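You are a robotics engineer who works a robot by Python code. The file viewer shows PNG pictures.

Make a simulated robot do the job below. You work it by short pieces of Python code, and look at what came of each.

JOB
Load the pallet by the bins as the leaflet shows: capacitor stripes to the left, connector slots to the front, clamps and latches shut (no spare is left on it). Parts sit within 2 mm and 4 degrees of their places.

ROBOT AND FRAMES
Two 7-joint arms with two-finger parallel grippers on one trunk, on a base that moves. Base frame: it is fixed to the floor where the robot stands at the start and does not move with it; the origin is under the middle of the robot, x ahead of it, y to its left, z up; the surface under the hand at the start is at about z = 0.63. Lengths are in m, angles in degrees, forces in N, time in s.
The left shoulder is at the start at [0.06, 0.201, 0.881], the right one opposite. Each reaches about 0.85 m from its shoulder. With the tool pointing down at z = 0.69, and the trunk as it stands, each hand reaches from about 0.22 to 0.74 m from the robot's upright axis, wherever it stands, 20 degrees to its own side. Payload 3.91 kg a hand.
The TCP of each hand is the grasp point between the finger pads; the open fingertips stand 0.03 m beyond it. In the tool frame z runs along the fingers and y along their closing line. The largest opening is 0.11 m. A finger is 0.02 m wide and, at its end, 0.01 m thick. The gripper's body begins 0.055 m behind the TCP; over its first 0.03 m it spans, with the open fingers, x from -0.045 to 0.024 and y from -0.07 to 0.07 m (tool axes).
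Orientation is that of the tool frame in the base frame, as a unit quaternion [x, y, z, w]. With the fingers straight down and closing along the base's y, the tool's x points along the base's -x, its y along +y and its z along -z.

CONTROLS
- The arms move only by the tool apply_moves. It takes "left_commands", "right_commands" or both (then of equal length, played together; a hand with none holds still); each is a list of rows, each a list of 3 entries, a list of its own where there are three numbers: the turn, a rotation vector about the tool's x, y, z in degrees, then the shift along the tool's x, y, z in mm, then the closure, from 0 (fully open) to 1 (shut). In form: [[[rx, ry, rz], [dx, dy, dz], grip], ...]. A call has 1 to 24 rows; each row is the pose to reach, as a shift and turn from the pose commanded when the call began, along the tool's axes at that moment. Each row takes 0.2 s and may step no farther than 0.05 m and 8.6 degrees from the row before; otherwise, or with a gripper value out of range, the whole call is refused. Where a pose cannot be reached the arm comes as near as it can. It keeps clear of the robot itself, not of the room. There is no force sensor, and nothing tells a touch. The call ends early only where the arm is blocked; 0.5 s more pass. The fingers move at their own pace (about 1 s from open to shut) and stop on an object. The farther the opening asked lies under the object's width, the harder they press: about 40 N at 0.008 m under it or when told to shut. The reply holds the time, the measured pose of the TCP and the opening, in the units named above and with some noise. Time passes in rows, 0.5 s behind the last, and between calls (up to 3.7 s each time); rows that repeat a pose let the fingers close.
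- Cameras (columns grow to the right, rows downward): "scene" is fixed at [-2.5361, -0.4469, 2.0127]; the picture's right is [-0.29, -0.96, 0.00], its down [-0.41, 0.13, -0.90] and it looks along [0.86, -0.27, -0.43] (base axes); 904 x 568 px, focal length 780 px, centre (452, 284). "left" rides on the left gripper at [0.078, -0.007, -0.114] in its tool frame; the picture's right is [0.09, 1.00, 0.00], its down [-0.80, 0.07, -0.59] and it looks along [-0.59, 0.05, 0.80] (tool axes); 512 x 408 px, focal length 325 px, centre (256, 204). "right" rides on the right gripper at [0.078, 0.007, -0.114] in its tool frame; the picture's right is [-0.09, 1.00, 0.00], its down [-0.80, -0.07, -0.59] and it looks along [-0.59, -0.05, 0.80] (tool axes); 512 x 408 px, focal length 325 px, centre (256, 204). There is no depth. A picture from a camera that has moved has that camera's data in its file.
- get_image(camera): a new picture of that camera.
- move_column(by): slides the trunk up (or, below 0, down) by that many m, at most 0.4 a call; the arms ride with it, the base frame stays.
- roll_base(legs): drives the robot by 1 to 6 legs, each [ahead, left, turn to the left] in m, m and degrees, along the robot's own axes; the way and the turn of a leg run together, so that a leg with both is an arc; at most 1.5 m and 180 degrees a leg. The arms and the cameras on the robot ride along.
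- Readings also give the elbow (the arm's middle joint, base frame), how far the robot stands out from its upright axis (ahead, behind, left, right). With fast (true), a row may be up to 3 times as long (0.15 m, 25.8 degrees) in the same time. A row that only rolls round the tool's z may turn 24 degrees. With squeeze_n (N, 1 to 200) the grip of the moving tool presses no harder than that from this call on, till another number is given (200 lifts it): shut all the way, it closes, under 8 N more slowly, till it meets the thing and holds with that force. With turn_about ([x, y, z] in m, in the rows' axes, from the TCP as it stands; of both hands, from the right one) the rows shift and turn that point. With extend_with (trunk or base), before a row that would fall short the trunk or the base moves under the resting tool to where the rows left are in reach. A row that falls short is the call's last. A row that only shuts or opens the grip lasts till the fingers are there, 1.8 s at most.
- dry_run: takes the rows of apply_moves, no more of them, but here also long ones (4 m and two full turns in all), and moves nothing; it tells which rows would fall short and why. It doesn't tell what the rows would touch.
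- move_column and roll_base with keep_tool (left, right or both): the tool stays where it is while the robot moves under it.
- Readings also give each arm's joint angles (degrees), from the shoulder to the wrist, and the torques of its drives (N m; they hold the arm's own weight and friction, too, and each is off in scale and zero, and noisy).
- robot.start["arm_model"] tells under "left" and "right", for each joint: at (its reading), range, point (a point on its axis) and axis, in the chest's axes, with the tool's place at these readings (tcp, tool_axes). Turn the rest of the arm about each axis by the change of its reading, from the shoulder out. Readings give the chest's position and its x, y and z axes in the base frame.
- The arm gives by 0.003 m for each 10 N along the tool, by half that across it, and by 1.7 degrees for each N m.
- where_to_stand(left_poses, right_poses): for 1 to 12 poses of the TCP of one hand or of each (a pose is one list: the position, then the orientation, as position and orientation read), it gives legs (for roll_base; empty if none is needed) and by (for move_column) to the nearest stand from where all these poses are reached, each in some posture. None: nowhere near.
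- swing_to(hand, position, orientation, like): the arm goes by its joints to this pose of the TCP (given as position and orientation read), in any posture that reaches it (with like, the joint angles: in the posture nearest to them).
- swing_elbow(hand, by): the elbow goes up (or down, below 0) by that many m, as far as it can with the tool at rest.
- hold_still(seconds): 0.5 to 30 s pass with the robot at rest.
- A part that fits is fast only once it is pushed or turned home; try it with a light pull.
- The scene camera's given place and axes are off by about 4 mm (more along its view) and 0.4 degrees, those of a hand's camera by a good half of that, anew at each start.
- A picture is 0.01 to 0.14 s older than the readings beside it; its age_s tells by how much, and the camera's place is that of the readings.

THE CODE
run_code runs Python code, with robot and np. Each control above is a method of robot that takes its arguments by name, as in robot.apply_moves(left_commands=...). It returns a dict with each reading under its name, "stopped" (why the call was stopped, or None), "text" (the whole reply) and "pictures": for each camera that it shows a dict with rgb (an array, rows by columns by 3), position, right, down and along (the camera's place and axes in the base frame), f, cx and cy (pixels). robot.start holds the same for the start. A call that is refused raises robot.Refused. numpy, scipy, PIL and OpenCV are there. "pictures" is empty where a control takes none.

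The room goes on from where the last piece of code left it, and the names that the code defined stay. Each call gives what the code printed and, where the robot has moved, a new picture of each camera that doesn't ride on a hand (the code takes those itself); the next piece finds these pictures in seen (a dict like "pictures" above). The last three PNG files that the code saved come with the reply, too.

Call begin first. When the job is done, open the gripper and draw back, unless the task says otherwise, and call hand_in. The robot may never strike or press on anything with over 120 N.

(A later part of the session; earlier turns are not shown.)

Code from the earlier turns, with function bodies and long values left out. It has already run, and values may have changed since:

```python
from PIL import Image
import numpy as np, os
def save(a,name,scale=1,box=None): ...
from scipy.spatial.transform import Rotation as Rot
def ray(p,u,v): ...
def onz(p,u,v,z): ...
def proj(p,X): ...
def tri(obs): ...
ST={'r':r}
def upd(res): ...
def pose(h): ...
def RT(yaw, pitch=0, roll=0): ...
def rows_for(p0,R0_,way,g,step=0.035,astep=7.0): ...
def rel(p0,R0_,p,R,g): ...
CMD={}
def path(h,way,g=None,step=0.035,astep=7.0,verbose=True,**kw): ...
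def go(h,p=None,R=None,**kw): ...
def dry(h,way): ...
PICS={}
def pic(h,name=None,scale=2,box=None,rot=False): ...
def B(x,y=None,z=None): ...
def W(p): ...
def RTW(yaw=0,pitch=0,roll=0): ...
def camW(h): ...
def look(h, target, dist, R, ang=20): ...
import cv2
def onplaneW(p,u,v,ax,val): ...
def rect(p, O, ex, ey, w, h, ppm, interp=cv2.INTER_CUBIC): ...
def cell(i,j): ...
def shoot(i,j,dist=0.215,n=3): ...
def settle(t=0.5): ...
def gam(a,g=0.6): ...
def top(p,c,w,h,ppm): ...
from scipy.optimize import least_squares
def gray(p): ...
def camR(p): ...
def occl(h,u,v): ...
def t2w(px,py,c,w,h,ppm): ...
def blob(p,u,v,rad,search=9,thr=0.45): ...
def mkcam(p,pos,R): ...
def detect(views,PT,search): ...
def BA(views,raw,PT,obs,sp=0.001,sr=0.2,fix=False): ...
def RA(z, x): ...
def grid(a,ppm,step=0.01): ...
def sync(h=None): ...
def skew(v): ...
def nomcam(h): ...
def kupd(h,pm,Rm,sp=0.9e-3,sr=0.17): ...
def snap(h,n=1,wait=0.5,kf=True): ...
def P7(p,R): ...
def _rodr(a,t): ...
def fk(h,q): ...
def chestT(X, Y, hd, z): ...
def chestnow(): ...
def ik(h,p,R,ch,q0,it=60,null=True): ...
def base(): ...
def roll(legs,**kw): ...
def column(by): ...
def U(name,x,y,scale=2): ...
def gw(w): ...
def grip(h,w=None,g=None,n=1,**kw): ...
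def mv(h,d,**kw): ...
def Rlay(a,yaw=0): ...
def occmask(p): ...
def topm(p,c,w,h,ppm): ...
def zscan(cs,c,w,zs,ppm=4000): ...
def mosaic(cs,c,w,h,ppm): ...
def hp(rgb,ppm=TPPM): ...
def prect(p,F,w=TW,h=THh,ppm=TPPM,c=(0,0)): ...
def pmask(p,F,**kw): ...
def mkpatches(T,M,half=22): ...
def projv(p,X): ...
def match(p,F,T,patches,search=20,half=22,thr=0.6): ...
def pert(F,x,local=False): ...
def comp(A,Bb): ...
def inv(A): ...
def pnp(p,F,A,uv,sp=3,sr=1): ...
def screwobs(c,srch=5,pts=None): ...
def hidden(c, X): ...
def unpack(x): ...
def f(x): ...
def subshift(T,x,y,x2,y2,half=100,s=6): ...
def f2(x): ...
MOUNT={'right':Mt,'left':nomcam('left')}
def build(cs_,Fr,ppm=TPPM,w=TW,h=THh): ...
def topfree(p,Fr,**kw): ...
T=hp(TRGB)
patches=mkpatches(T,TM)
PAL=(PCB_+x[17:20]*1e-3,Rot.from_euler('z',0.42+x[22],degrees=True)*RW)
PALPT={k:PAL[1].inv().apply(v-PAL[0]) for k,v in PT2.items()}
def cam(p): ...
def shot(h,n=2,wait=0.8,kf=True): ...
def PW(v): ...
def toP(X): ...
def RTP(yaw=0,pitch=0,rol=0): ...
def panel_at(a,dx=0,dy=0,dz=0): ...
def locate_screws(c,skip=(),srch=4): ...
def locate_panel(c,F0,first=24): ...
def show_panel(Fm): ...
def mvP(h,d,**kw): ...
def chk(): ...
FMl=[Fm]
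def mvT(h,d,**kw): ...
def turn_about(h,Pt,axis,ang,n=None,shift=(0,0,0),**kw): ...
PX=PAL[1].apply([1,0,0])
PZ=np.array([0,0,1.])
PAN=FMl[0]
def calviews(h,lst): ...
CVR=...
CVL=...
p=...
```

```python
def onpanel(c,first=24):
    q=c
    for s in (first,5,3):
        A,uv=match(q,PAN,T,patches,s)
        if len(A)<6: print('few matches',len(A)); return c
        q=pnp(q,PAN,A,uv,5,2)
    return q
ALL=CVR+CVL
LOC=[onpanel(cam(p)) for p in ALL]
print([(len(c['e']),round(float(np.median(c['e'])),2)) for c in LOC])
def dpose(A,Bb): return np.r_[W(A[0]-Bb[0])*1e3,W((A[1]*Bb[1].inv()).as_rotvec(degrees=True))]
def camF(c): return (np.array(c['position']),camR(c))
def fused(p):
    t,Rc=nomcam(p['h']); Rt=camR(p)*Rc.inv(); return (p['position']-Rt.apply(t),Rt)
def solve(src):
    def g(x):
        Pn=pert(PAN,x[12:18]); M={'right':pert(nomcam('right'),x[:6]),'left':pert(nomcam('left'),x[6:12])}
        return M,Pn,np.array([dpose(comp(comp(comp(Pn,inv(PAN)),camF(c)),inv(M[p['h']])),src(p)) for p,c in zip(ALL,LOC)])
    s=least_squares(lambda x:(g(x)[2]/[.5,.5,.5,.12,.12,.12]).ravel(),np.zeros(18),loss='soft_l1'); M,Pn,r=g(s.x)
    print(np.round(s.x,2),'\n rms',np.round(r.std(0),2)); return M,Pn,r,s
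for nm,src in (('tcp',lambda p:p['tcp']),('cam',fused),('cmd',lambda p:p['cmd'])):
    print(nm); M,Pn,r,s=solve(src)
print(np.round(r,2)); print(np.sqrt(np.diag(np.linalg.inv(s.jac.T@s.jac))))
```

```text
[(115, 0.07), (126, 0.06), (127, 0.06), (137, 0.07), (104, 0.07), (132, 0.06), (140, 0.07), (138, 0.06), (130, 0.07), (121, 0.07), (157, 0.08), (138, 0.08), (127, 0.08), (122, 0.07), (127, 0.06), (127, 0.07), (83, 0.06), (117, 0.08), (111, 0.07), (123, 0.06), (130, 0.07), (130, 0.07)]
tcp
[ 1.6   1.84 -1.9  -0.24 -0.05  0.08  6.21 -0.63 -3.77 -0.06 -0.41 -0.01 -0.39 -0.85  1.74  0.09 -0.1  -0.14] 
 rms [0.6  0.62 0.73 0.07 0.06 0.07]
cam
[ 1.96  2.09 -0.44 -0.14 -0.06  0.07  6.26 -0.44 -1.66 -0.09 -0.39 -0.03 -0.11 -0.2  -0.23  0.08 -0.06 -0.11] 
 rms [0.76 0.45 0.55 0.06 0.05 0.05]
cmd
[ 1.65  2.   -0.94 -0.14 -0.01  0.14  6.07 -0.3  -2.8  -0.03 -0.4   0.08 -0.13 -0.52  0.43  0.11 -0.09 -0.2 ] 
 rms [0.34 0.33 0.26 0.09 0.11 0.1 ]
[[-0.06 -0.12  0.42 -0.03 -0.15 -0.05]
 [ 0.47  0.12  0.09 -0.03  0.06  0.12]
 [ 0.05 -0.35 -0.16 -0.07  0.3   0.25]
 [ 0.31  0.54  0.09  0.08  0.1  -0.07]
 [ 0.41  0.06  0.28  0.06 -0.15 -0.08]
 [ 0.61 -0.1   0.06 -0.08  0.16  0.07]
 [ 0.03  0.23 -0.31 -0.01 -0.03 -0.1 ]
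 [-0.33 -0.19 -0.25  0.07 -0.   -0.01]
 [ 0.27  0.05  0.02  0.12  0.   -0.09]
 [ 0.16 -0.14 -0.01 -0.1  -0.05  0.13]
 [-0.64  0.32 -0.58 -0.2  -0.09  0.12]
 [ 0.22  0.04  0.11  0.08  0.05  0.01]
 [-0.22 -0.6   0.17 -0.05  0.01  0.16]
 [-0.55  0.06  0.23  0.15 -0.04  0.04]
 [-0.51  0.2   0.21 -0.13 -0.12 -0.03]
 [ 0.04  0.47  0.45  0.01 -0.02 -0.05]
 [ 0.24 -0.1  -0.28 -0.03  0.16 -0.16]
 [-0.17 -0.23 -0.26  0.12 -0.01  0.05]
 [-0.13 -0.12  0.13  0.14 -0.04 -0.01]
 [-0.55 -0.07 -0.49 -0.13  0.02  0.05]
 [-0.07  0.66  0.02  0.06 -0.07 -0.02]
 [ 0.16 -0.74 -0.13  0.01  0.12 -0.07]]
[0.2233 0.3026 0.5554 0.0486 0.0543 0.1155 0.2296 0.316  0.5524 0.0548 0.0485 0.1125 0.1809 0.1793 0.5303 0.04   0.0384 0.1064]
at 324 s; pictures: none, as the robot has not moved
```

```python
def best(p):
    Ro=Rot.concatenate([p['tcp'][1],fused(p)[1],fused(p)[1],p['cmd'][1]]).mean(); return (p['cmd'][0],Ro)
M,Pn,r,s=solve(best)
MOUNT.update(M); Dw=comp(Pn,inv(PAN)); PAN=Pn; PAL=comp(Dw,PAL); print(W(PAN[0]),W(PAN[1].apply([0,0,1])),W(PAN[1].apply([1,0,0])))
def cam(p):
    q=mkcam(p,*comp(best(p),MOUNT[p['h']])); q['tool']=best(p); return q
def toolcam(p): return mkcam(p,*MOUNT[p['h']])
TIPZ=0.029
def fingerlines(w,tipz=None):
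    tz=tipz or TIPZ;L=[]
    for s in (1,-1):
        y0,y1=s*w/2,s*(w/2+0.01)
        L+=[[(0.01,y0,-0.02),(0.01,y0,tz),(0.01,y1,tz),(0.01,y1,0)],[(0.01,y0,tz),(-0.01,y0,tz),(-0.01,y0,-0.02)]]
    return [np.array(l) for l in L]
def zoom(p,uv,half,scale,lines=(),pts=(),g=0.7,cm=None,flip=True,hh=None):
    hh=hh or half
    u0,v0=uv[0]-half,uv[1]-hh
    Mx=np.array([[1/scale,0,u0-0.5+0.5/scale],[0,1/scale,v0-0.5+0.5/scale]])
    a=cv2.warpAffine(gam(p['rgb'],g).astype(np.uint8),Mx,(int(2*half*scale),int(2*hh*scale)),flags=cv2.INTER_CUBIC|cv2.WARP_INVERSE_MAP)
    cm=cm or p
    for l in lines:
        col=(255,0,0)
        if isinstance(l,tuple): l,col=l
        q=(projv(cm,np.array(l))-[u0,v0])*scale-0.5; cv2.polylines(a,[np.round(q*16).astype(np.int32)],False,col,1,cv2.LINE_AA,4)
    for X in pts:
        q=(proj(cm,X)-[u0,v0])*scale-0.5; cv2.circle(a,tuple(np.round(q*16).astype(int)),40,(255,0,255),1,cv2.LINE_AA,4)
    return np.ascontiguousarray(a[::-1,::-1]) if flip else a
def fview(h):
    out=[]
    for w in (0.08,0.008):
        grip(h,w); p=shot(h,3); tc=toolcam(p); FV[h,w]=p
        for s in ((1,-1) if w>0.02 else (0,)):
            out.append(zoom(p,proj(tc,[0,s*(p['w']/2+0.004),0.024]),36,7,fingerlines(p['w']),cm=tc))
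    return np.hstack(out)
FV={}
go('left',PW((0,0,70)),RTP(0,0),verbose=False); a=fview('left')
go('left',B(-0.25,0.62,1.0),RTW(0,0),g=0,verbose=False)
go('right',PW((0,0,70)),RTP(0,0),verbose=False); b=fview('right')
save(np.vstack([a,b]),'m.png')
```

```text
[ 1.73  1.8  -0.87 -0.17 -0.05  0.06  6.07 -0.55 -2.78 -0.07 -0.4  -0.03 -0.17 -0.57  0.41  0.09 -0.07 -0.11] 
 rms [0.34 0.31 0.26 0.05 0.04 0.04]
[0.1359 0.6677 0.7601] [ 0.0003 -0.      1.    ] [ 1.      0.0057 -0.0003]
left width 0.0799 None
left width 0.007 None
right width 0.0798 None
right width 0.0078 None
at 339 s; pictures: scene, m.png
```

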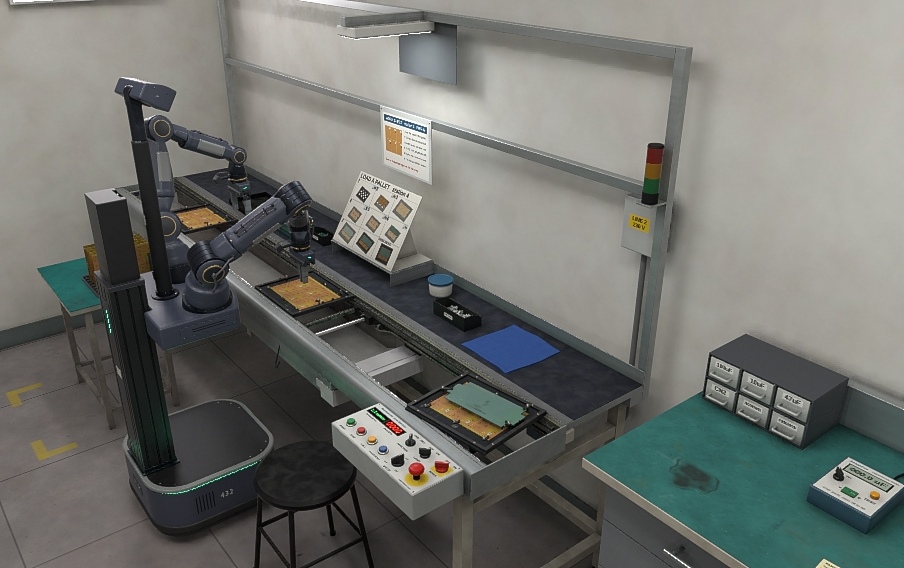

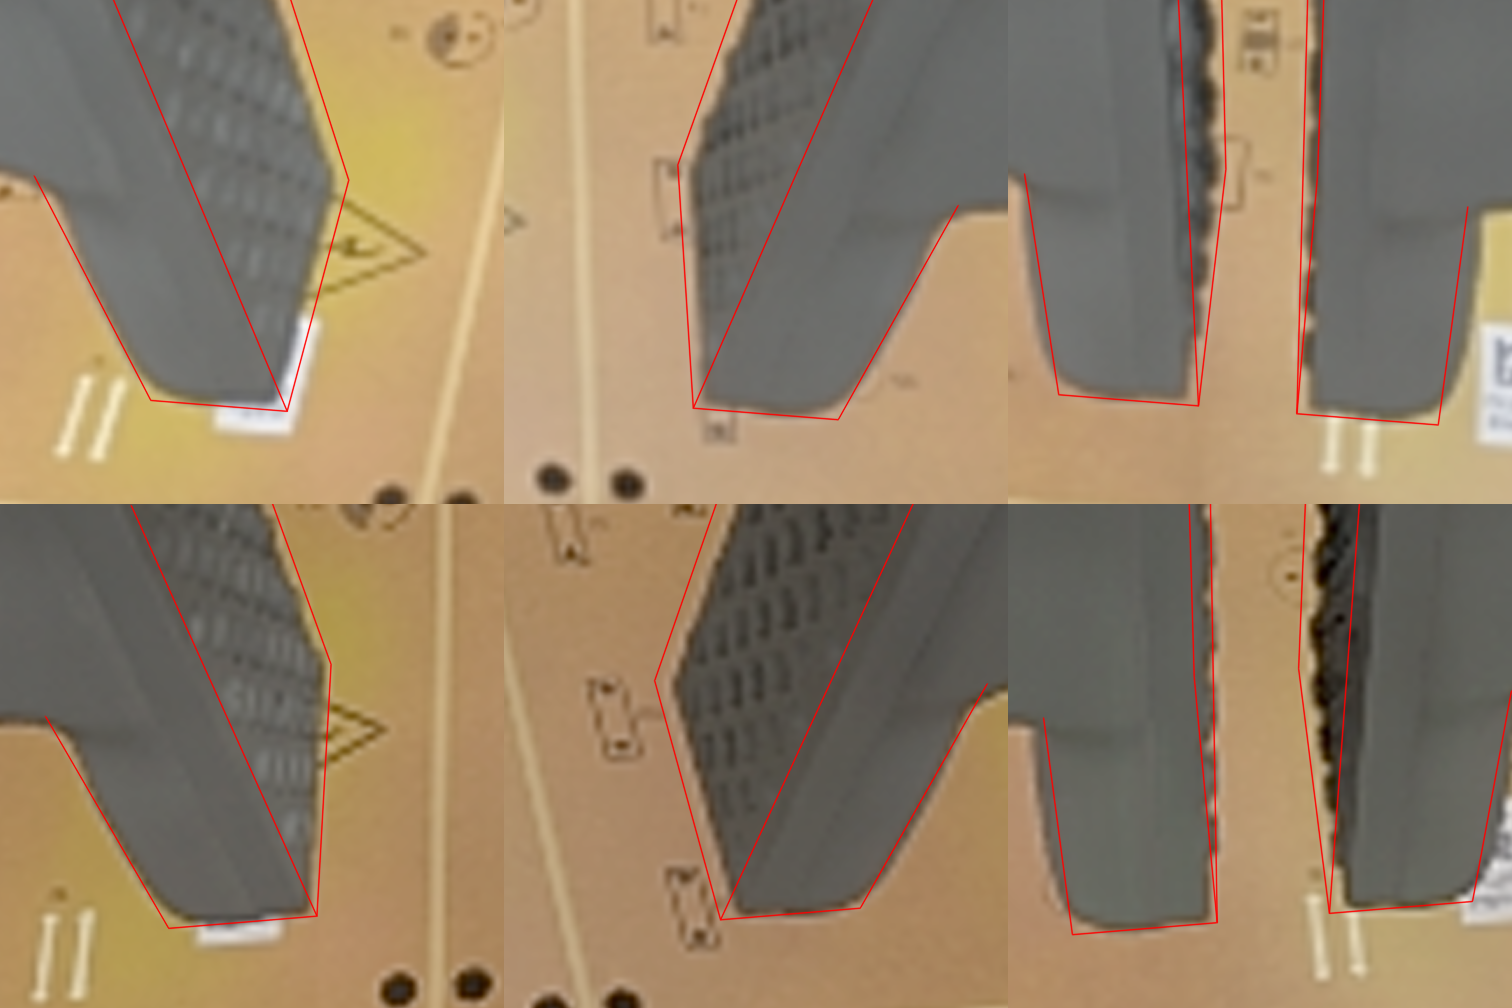

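```python
MOUNT['right']=(MOUNT['right'][0]+[0,0.00027,0],MOUNT['right'][1])
im=np.array(Image.open('cell22.png'))
src=np.float32([(289,169),(685,169),(759,216),(759,568),(222,573),(221,216),(294,623),(686,621)])
dst=np.float32([(-107.1,117.6),(104,118.1),(143.6,91.9),(143.5,-96.7),(-143.5,-96.7),(-143.6,91.9),(-107.1,-123),(104,-123)])
ppm=4.4
Hh,_=cv2.findHomography(src[:6],np.c_[dst[:6,0]*ppm+700,600-dst[:6,1]*ppm])
a=cv2.warpPerspective(im,Hh,(1400,1200),flags=cv2.INTER_CUBIC)
a=gam(a,0.75).astype(np.uint8).copy()
for k,v in PALPT.items():
    if k[0] in 'cl': cv2.circle(a,(int(700+v[0]*1000*ppm),int(600-v[1]*1000*ppm)),3,(255,0,0),-1)
save(a,'m.png')
grip('right',0.11)
outs=[]
for k in ('cFL','cFM','cFR','cB'):
    tg=PAL[0]+PAL[1].apply(PALPT[k]); R=RTP(0,-16)
    go('right',look('right',tg,0.2,R,16),R,verbose=False); c=onpanel(shot('right',2)); PICS[k]=c
    outs.append(grid(gam(prect(c,(tg-[0,0,0.003],PAL[1]),0.05,0.04,12000),0.55),12000,0.005))
save(np.vstack([np.hstack(outs[:2]),np.hstack(outs[2:])]),'m2.png')
```

```text
right width 0.1099 None
at 350 s; pictures: scene, m.png, m2.png
```

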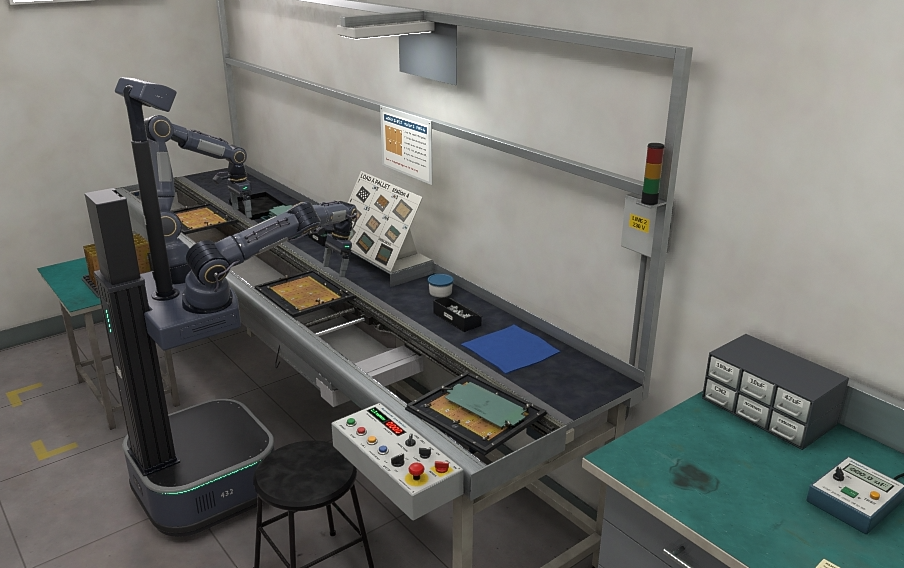

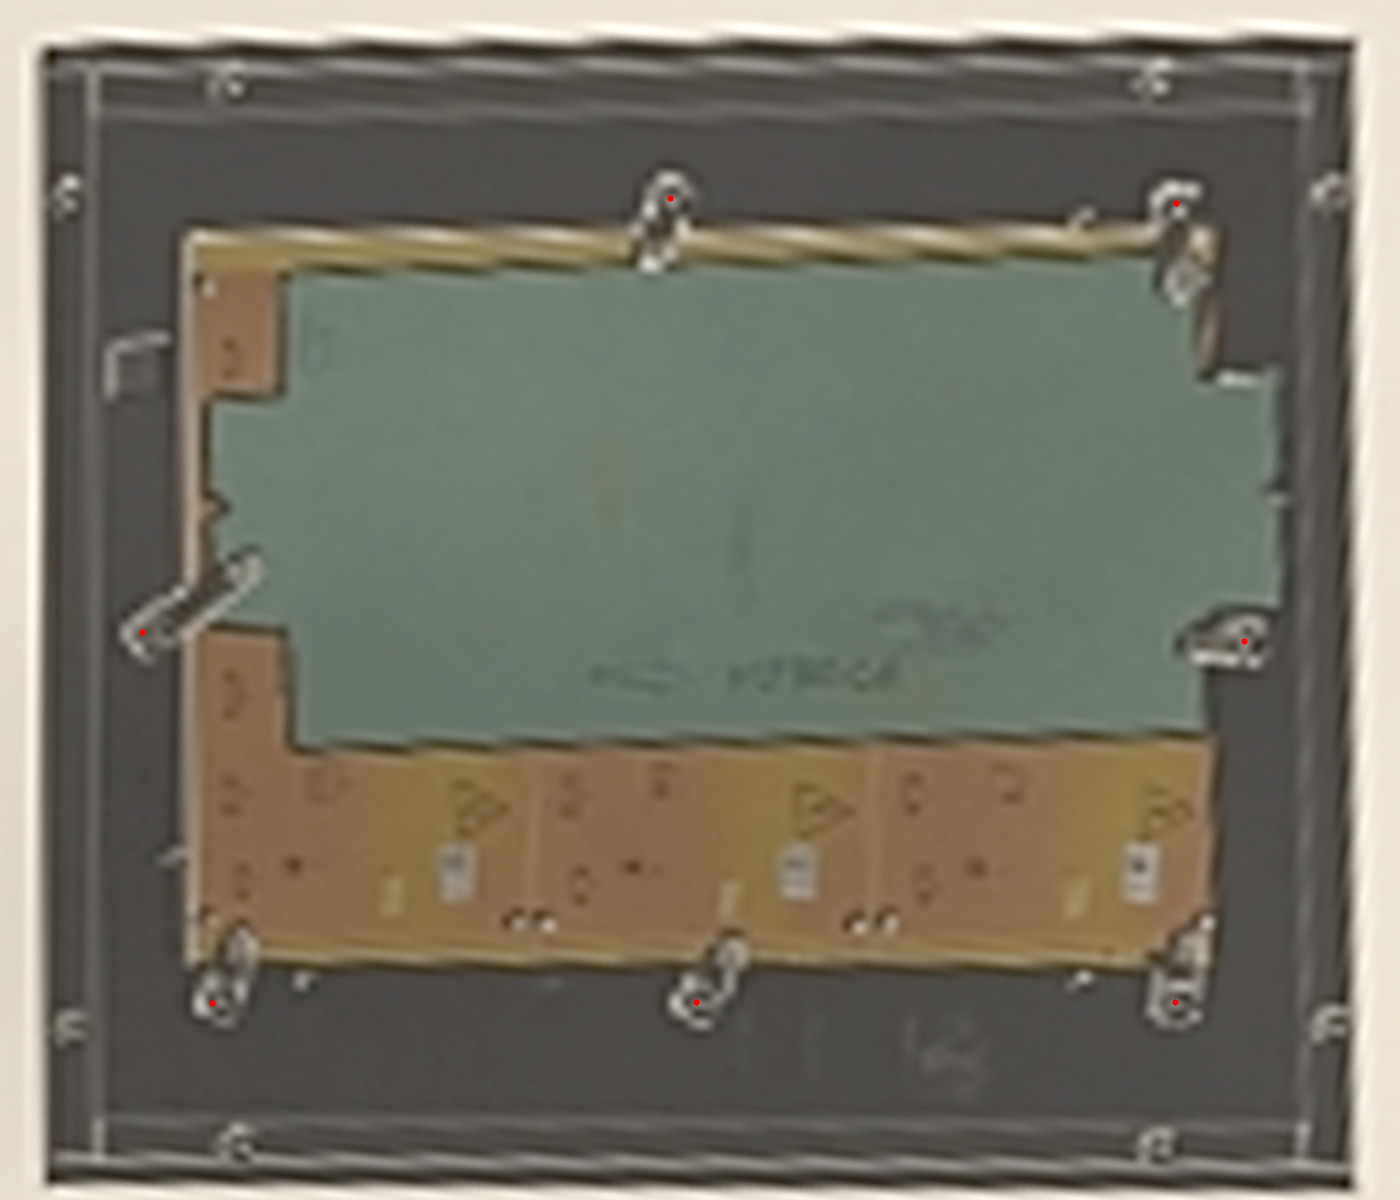

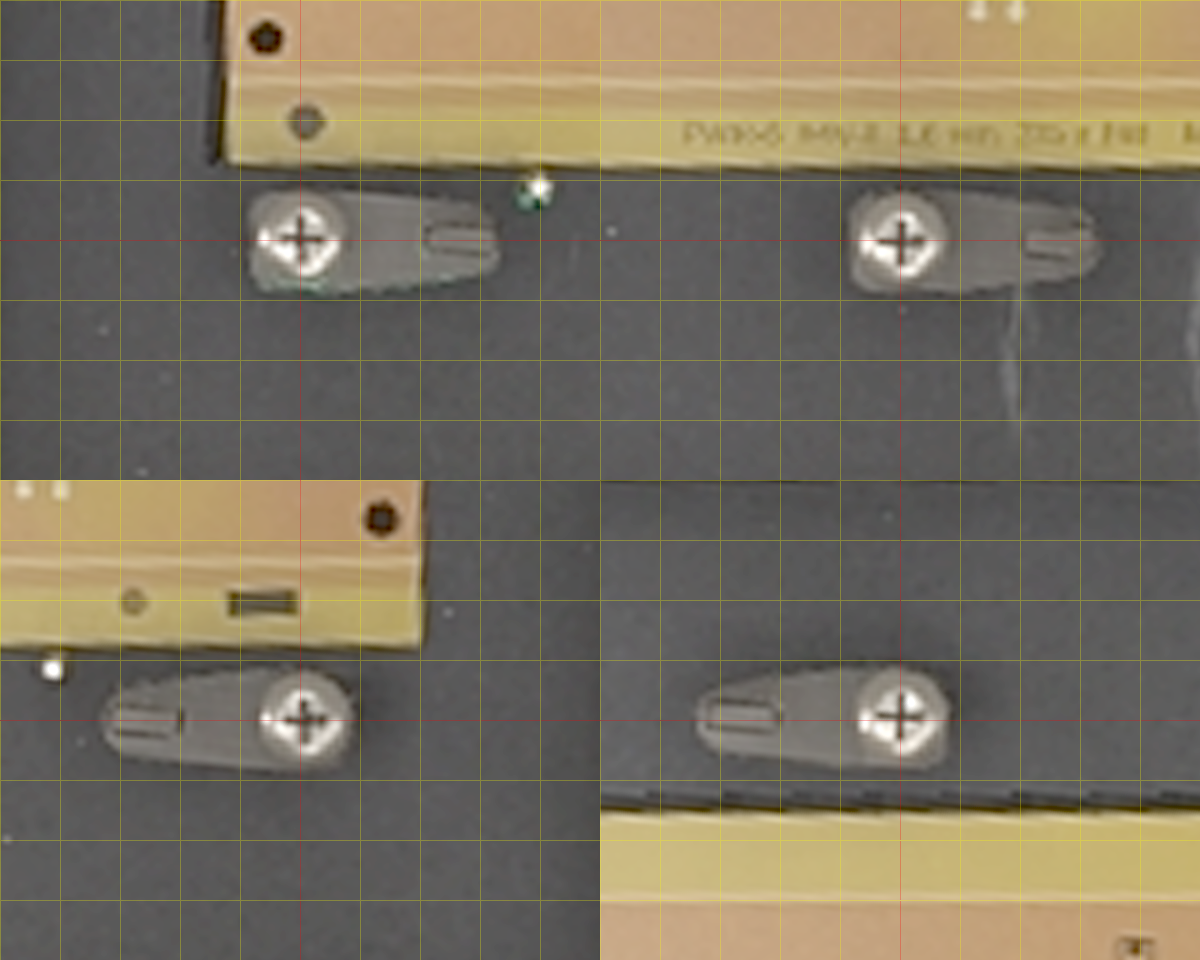

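```python
R=RTP(0,38); tg=PW((98,-91,4))
go('right',look('right',tg,0.2,R,18)+[0,0,0.03],R,verbose=False)
go('right',look('right',tg,0.2,R,18),R); c=onpanel(shot('right',3)); print(toP(c['position']),toP(CMD['right'][0]))
PICS['side1']=c
a=grid(gam(rect(c,PW((103,-91.6,10)),PX,PZ,0.08,0.04,16000),0.5),16000,0.005)
b=grid(gam(rect(c,PW((123.7,-9.5,10)),PX,PZ,0.08,0.04,16000),0.5),16000,0.005)
save(np.vstack([a,b]),'m2.png')
p=PICS['b5']; p['h']='left'
save(gam(top(p,[-0.86,0.665,0.765],0.34,0.3,3000),0.7),'m.png')
```

```text
STOP None time: 352.2
left_position: [0.4596, -0.4866, 0.9991]
left_orientation: [0.562, 0.827, -0.002, -0.001]
left_width: 0.11
left_joint angles: [-9.9, 10.1, -19.8, 104.7, -18.1, 63.6, -1.1]
left_joint torques: [-3.13, -6.33, 1.57, -4.49, 0.04, -0.05, 0.01]
left_elbow: [0.3509, -0.2273, 1.3449]
right_position: [-0.0188, -0.604, 0.8632]
right_orientation: [0.533, 0.787, -0.175, 0.257]
right_width: 0.1099
right_joint angles: [17.8, 28.6, 28.9, 152.6, -135.5, 47.3, 131.3]
right_joint torques: [-5.09, -8.7, 0.72, -1.9, -0.32, 0.38, -0.13]
right_elbow: [-0.2259, -0.553, 1.2922]
right hand out of reach, ap
STOP None time: 352.7
left_position: [0.4595, -0.4866, 0.9991]
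left_orientation: [0.562, 0.827, -0.002, -0.001]
left_width: 0.11
left_joint angles: [-9.9, 10.1, -19.8, 104.7, -18.1, 63.6, -1.1]
left_joint torques: [-3.14, -6.82, 1.74, -4.73, 0.09, 0.02, -0.04]
left_elbow: [0.3509, -0.2273, 1.3449]
right_position: [-0.0186, -0.6051, 0.8607]
right_orientation: [0.532, 0.788, -0.173, 0.256]
right_width: 0.1099
right_joint angles: [17.8, 29.5, 28.7, 152.4, -136.0, 47.9, 131.4]
right_joint torques: [-4.64, -9.85, 0.81, -1.56, -0.38, 0.57, -0.09]
right_elbow: [-0.2249, -0.558, 1.2893]
right hand out of reach,
[  93.048  -245.9153  146.8539] [ 102.4716 -114.1399  100.4465]
at 353 s; pictures: scene, m2.png, m.png
```

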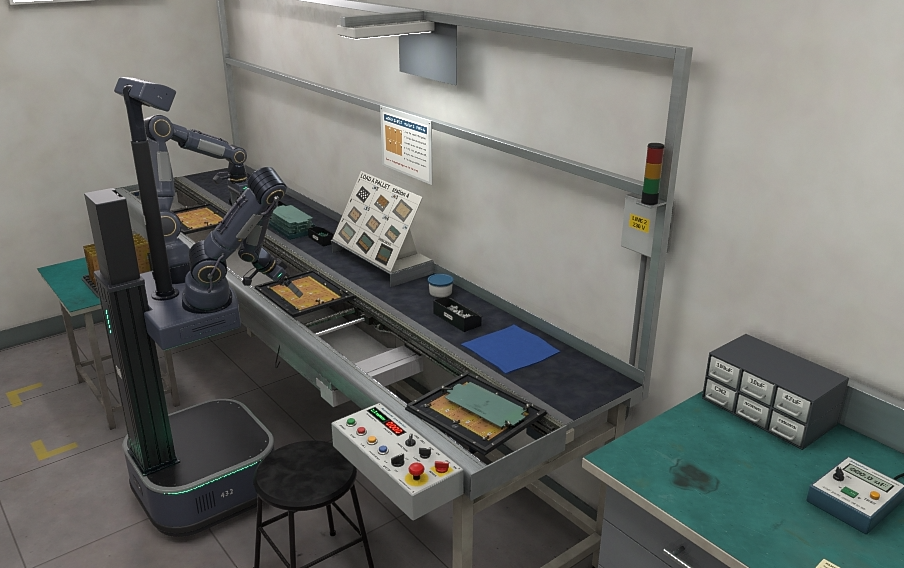

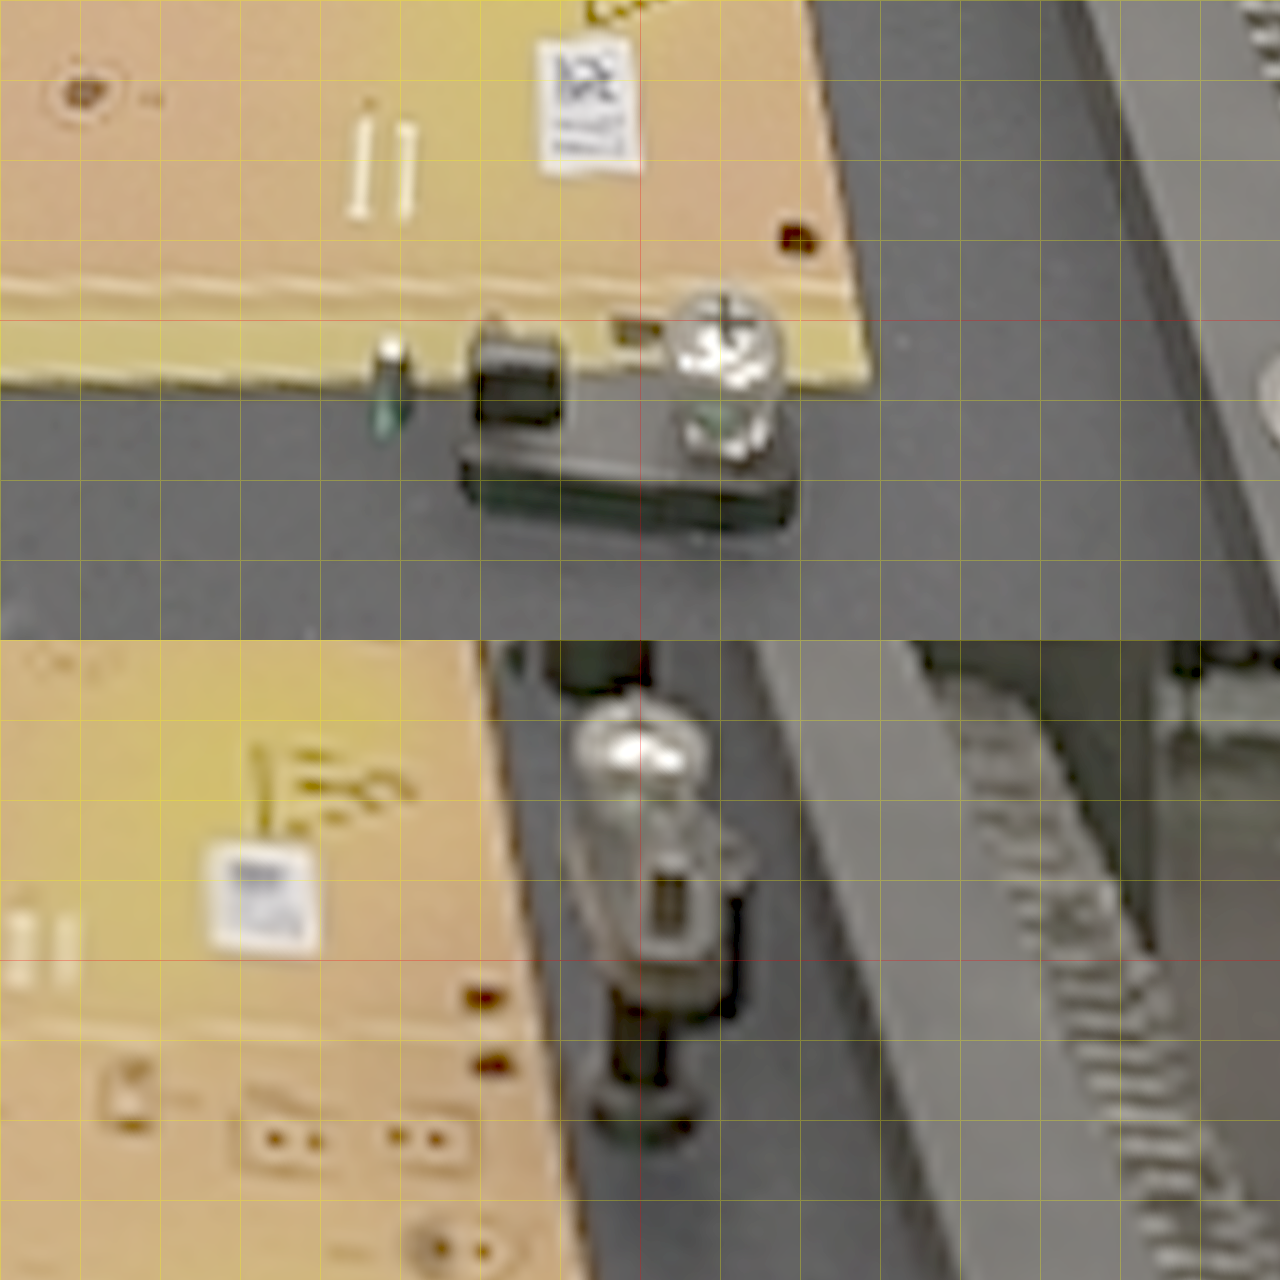

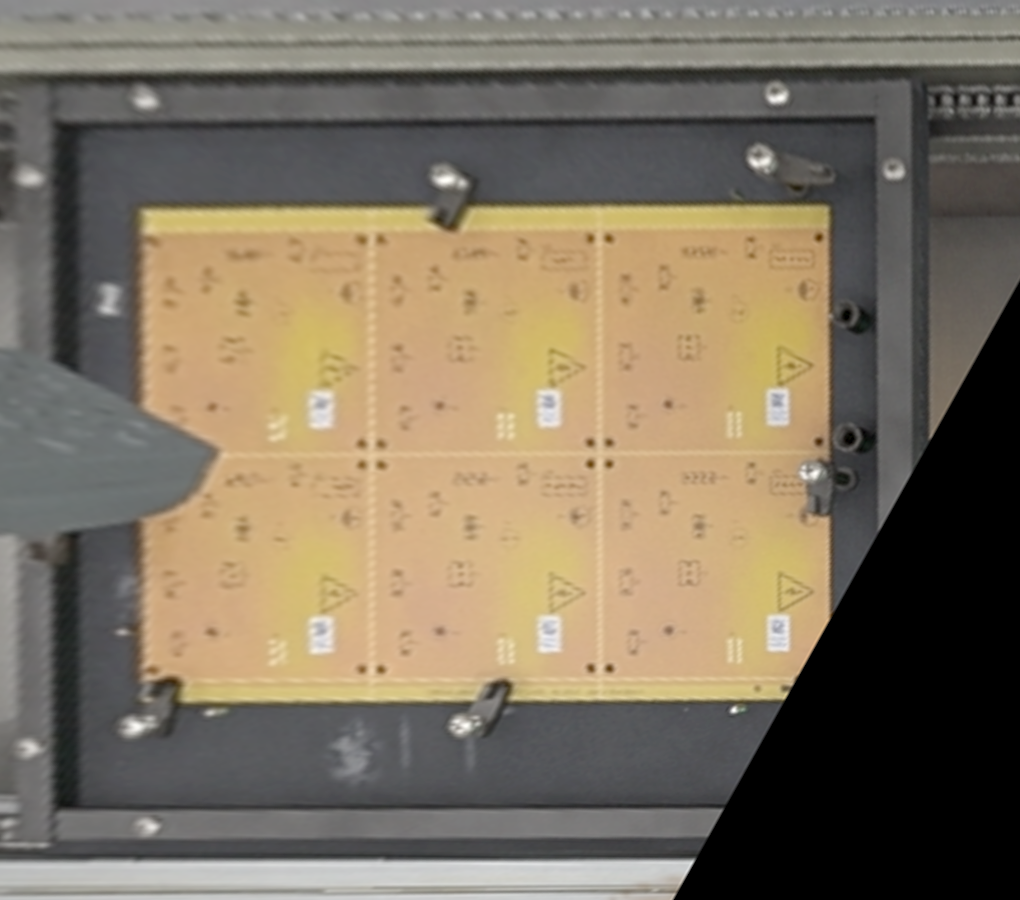

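```python
def NW(v): return PAN[0]+PAN[1].apply(np.array(v,float)*1e-3)
def toN(X): return PAN[1].inv().apply(np.array(X)-PAN[0])*1e3
def vis(h,n=1,wait=0.6,kf=False):
    c=onpanel(shot(h,n,wait,kf),12); c['tool']=comp(camF(c),inv(MOUNT[h])); return c
def tip(Fr,v=(0,0,0)): return Fr[0]+Fr[1].apply(np.array([0,0,TIPZ])+np.array(v)*1e-3)
def gotip(h,X,R,**kw): return go(h,np.array(X)-R.apply([0,0,TIPZ]),R,**kw)
R=RTP(0,0)
gotip('right',PW((0,0,80)),R,g=1,verbose=False); snap('right')
for z in (60,40,20,6): gotip('right',PW((0,0,z)),R,verbose=False); snap('right')
for z in (3,2,1.4,0.8,0.3,-0.2,-0.7,-1.2):
    gotip('right',NW((0,0,z)),R,verbose=False); c=vis('right'); print(z,np.round(toN(tip(c['tool'])),2),len(c['e']),ST['r']['right_joint torques'])
```

```text
3 [-0.66  0.02  3.15] 93 [-7.77, -16.61, 2.58, -3.53, -0.02, -0.13, -0.09]
2 [-0.19  0.21  2.5 ] 92 [-7.86, -16.39, 2.62, -3.45, -0.03, -0.13, -0.09]
1.4 [-0.38 -0.43  1.85] 92 [-7.68, -16.43, 2.62, -3.53, -0.03, -0.12, -0.1]
0.8 [ 0.09 -0.25  1.2 ] 92 [-7.86, -16.55, 2.62, -3.51, -0.02, -0.14, -0.09]
0.3 [-0.9  -0.17  0.67] 90 [-7.73, -16.4, 2.58, -3.24, -0.01, -0.09, -0.08]
-0.2 [-0.88 -0.18  0.63] 90 [-6.89, -15.87, 2.08, -3.56, -0.18, 0.12, -0.12]
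-0.7 [-0.81 -0.16  0.64] 90 [-6.93, -16.01, 2.0, -3.38, -0.19, 0.12, -0.1]
-1.2 [-0.81 -0.16  0.62] 90 [-6.53, -15.01, 1.65, -3.34, -0.25, 0.1, -0.1]
at 370 s; pictures: scene
```

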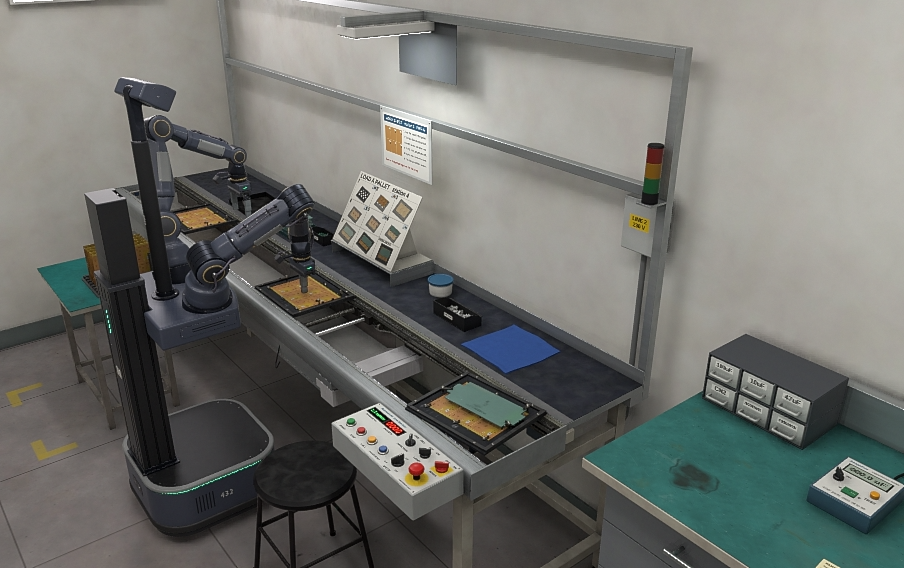

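```python
TIPZ=0.0296
def panel_vs_pallet(c0,skip=()):
    c=onpanel(c0,12)
    pts={k:PAL[0]+PAL[1].apply(v) for k,v in PALPT.items() if k[0] in 'scl' and k!='sLF' and k not in skip}
    d=[]
    for k,b in screwobs(c,4,pts):
        X=onz(c,*b,pts[k][2]); d.append(np.r_[toP(X)[:2]-PALPT[k][:2]*1e3]); print(k,np.round(d[-1],2),end='; ')
    m=np.median(d,0); print('\npanel centre in pallet',np.round(toP(PAN[0])[:2]-m,2)); return c
mvP('right',(-0.9,1.4,0),step=0.0004,verbose=False); settle(); mvP('right',(0,0,15),step=0.003,verbose=False)
go('right',look('right',PW((0,0,0)),0.34,RTP(0,-15),20),RTP(0,-15),g=0,verbose=False)
c=panel_vs_pallet(shot('right',2,1.0)); print(np.round(dpose(camF(c),camF(cam(c))),2))
```

```text
sBL [-0.12 -0.79]; sBR [-0.06 -0.78]; sRF [ 0.1  -0.75]; cB [-0.07 -0.53]; lBR [ 0.07 -0.47]; lR [ 0.18 -0.54]; lL [-0.52 -0.59]; cFR [ 0.1  -0.65]; 
panel centre in pallet [ 0.79 -0.49]
[-0.25 -0.31 -0.73 -0.03 -0.04  0.03]
at 375 s; pictures: scene
```

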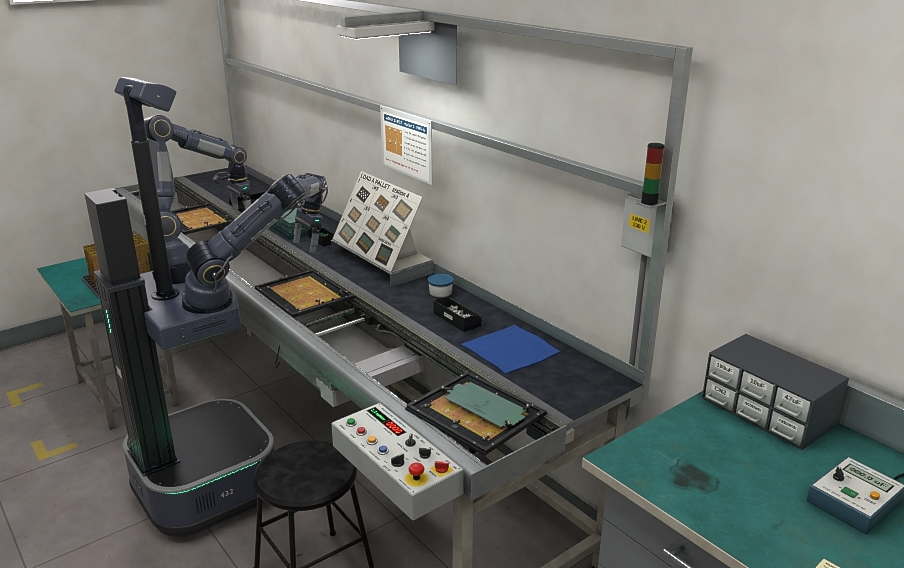

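```python
PAN=(PAN[0]+PAL[1].apply([0,0.00062,0]),PAN[1])
R=RTP(0,0)
gotip('right',NW((0,0,20)),R,g=1,verbose=False); snap('right')
gotip('right',NW((0,0,2)),R,verbose=False,step=0.005); gotip('right',NW((0,0,-1.5)),R,verbose=False,step=0.001)
mvP('right',(-1.7,0.7,0),step=0.0004,verbose=False); settle(); mvP('right',(0,0,15),step=0.003,verbose=False)
go('right',look('right',PW((0,0,0)),0.34,RTP(0,-15),20),RTP(0,-15),g=0,verbose=False)
c=panel_vs_pallet(shot('right',2,1.0)); print(np.round(dpose(camF(c),camF(cam(c))),2))
```

```text
sBL [ 0.71 -0.91]; sBR [ 0.74 -0.76]; sRF [ 1.09 -0.81]; cB [ 0.73 -0.71]; lBR [ 0.82 -0.69]; lR [ 1.01 -0.66]; lL [ 0.53 -0.94]; cFR [ 0.93 -0.83]; 
panel centre in pallet [0.02 0.3 ]
[ 0.96 -1.15  0.32  0.02 -0.05 -0.  ]
at 385 s; pictures: scene
```

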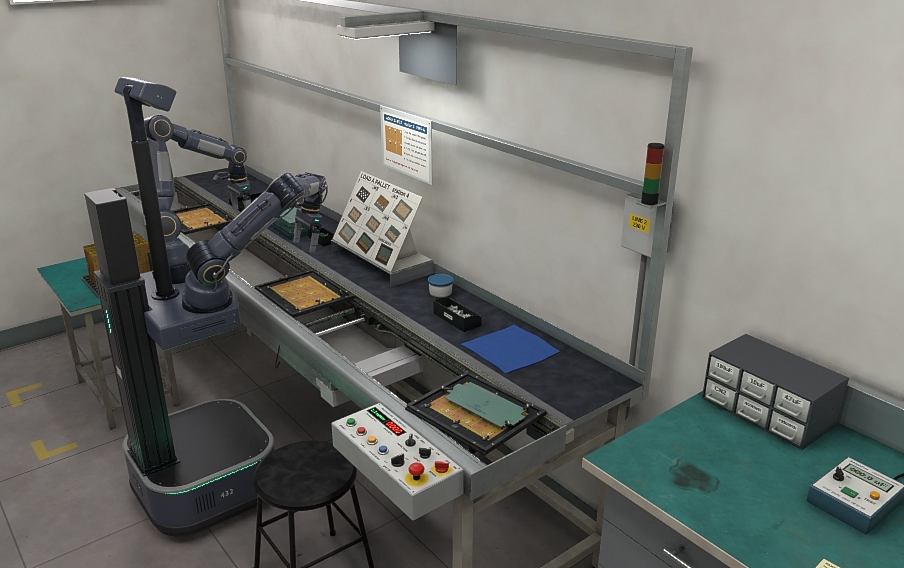

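```python
PAN=(PAN[0]+PAL[1].apply([-0.00078,0.00079,0]),Rot.from_euler('z',-0.04,degrees=True)*PAN[1])
def fork_pose(k,ang,z,r0=18.0,flip=False,lat=0):
    a=np.radians(ang); pv=PALPT[k]*1e3
    X=PW((pv[0]+r0*np.cos(a)-lat*np.sin(a),pv[1]+r0*np.sin(a)+lat*np.cos(a),z)); R=RTP(ang-90-(180 if flip else 0),0)
    return X-R.apply([0,0,TIPZ]),R
def fork_down(h,k,ang,z=5.5,w=0.007,flip=False,r0=18.0,zup=12):
    go(h,*fork_pose(k,ang,z+40,r0,flip),g=gw(w),verbose=False); snap(h)
    go(h,*fork_pose(k,ang,z+zup,r0,flip),verbose=False,step=0.01); c=vis(h,kf=True)
    err=toP(tip(c['tool']))-toP(tip(CMD[h])); print('vis-cmd',np.round(err,2),len(c.get('e',[])))
    go(h,*fork_pose(k,ang,z,r0,flip),verbose=False,step=0.003); c=vis(h,2)
    print('tip',np.round(toP(tip(c['tool'])),2),'want',np.round(toP(tip(CMD[h])),2),c['w'])
    return c
c=fork_down('right','cFM',0)
save(zoom(c,proj(c,tip(c['tool'])),60,8,g=0.5),'m.png')
```

```text
vis-cmd [ 0.38 -0.22 -0.4 ] 61
tip [ 17.35 -91.31   6.15] want [ 17.24 -91.46   5.5 ] 0.0062
at 392 s; pictures: scene, m.png
```

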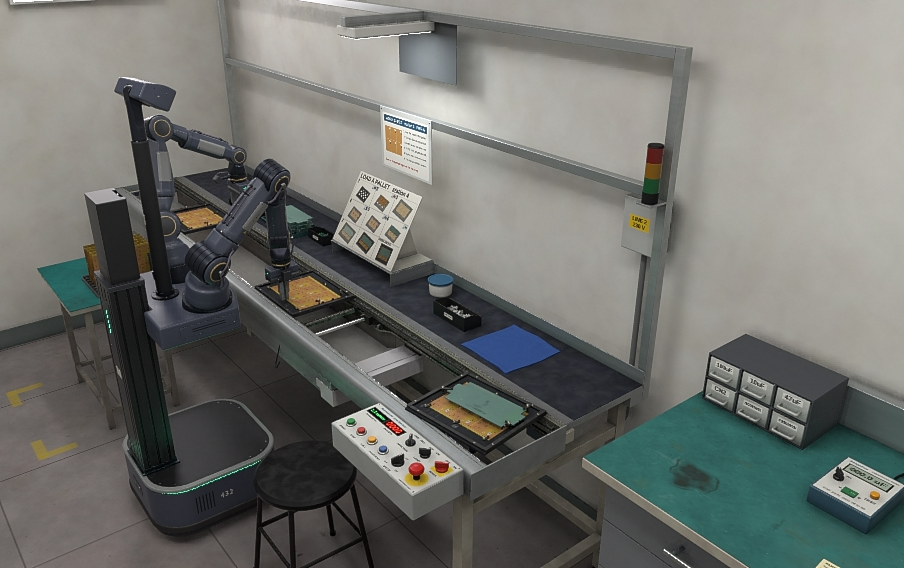

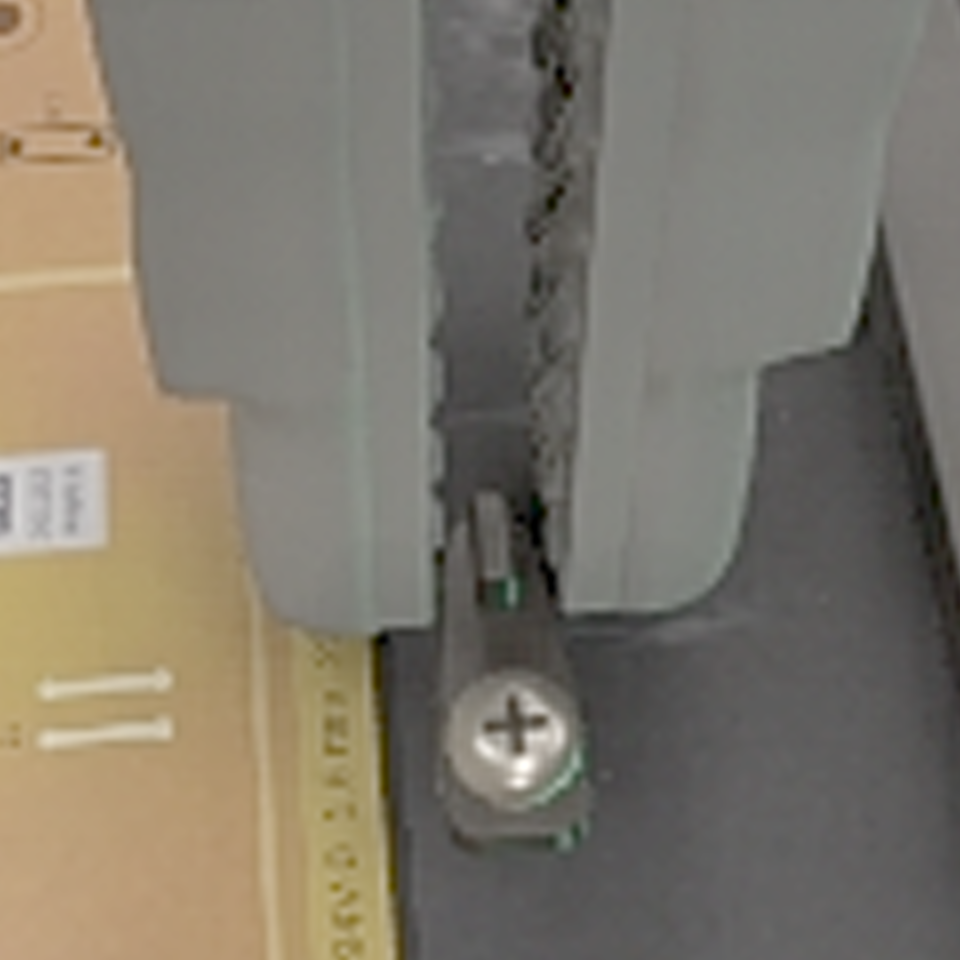

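```python
def fork_turn(h,k,a0,a1,z=5.2,lat=2.0,flip=False,r0=18.0):
    s=np.sign(a1-a0); n=int(abs(a1-a0)/3)+1
    path(h,[fork_pose(k,a,z,r0,flip,lat*s) for a in np.linspace(a0,a1,n+1)],verbose=False)
    c=vis(h,2); print(a1,'tip err',np.round(toP(tip(c['tool']))-toP(tip(CMD[h])),2),np.round((c['tool'][1]*CMD[h][1].inv()).as_rotvec(degrees=True),2),ST['r'][h+'_joint torques'])
    return c
def clampview(c,k,z=4,ang=None,size=0.05):
    v=PALPT[k]*1e3; a=gam(prect(c,(PW((v[0],v[1],z)),PAL[1]),size,size,10000),0.5).astype(np.uint8).copy(); m=a.shape[0]//2
    if ang is not None: cv2.line(a,(m,m),(int(m+(m-10)*np.cos(np.radians(ang))),int(m-(m-10)*np.sin(np.radians(ang)))),(255,0,0),1,cv2.LINE_AA)
    return a
c1=fork_turn('right','cFM',0,30); c2=fork_turn('right','cFM',30,53)
save(np.hstack([clampview(c1,'cFM',4,30),clampview(c2,'cFM',4,53)]),'m.png')
```

```text
30 tip err [0.24 0.34 0.02] [-0.08  0.16 -0.27] [-6.93, -13.88, 1.45, -3.13, -0.06, -0.34, -0.06]
53 tip err [ 0.32  0.32 -0.34] [ 0.2   0.1  -0.24] [-6.88, -14.03, 1.71, -2.86, -0.01, -0.23, -0.06]
at 398 s; pictures: scene, m.png
```

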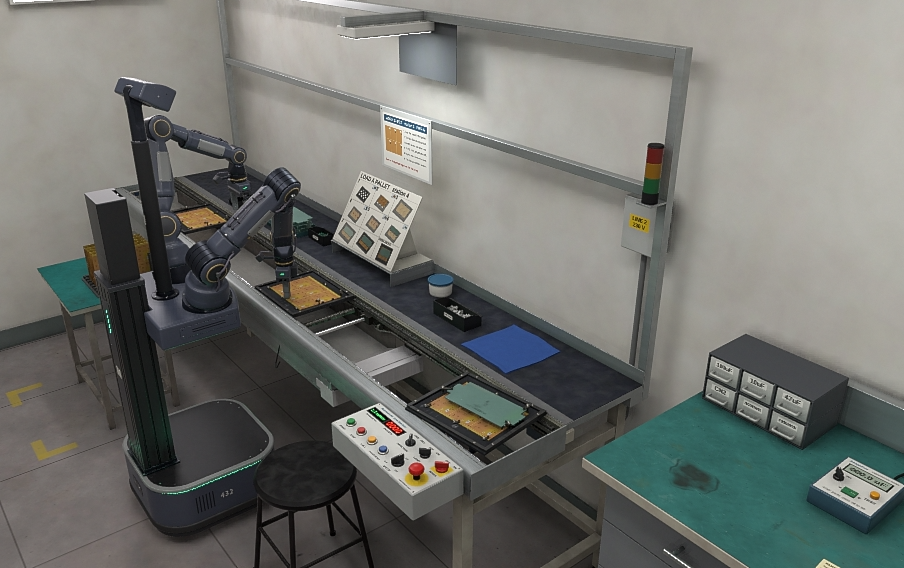

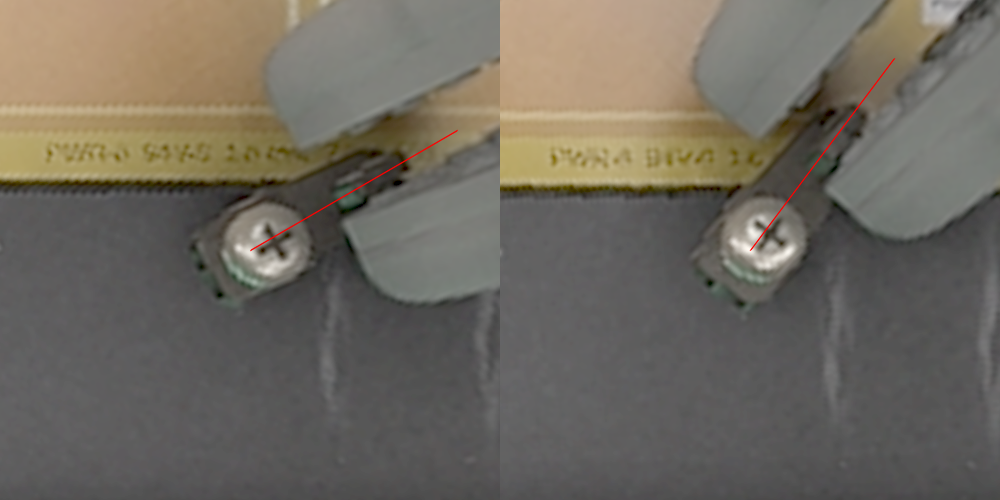

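```python
c3=fork_turn('right','cFM',53,57)
mvP('right',(0,0,30),step=0.005,verbose=False)
def look_at(h,X,dist=0.2,yaw=0,pit=-16,ang=16,n=2,w=0.11):
    R=RTP(yaw,pit); go(h,look(h,X,dist,R,ang),R,g=gw(w),verbose=False); return vis(h,n,1.0,kf=True)
c4=look_at('right',PW(PALPT['cFM']*1e3))
save(np.hstack([clampview(c3,'cFM',4,57),clampview(c4,'cFM',4,57)]),'m.png')
```

```text
57 tip err [-0.32 -0.03 -0.26] [ 0.2  -0.03 -0.25] [-6.98, -14.16, 1.94, -3.14, -0.02, -0.35, -0.08]
at 404 s; pictures: scene, m.png
```

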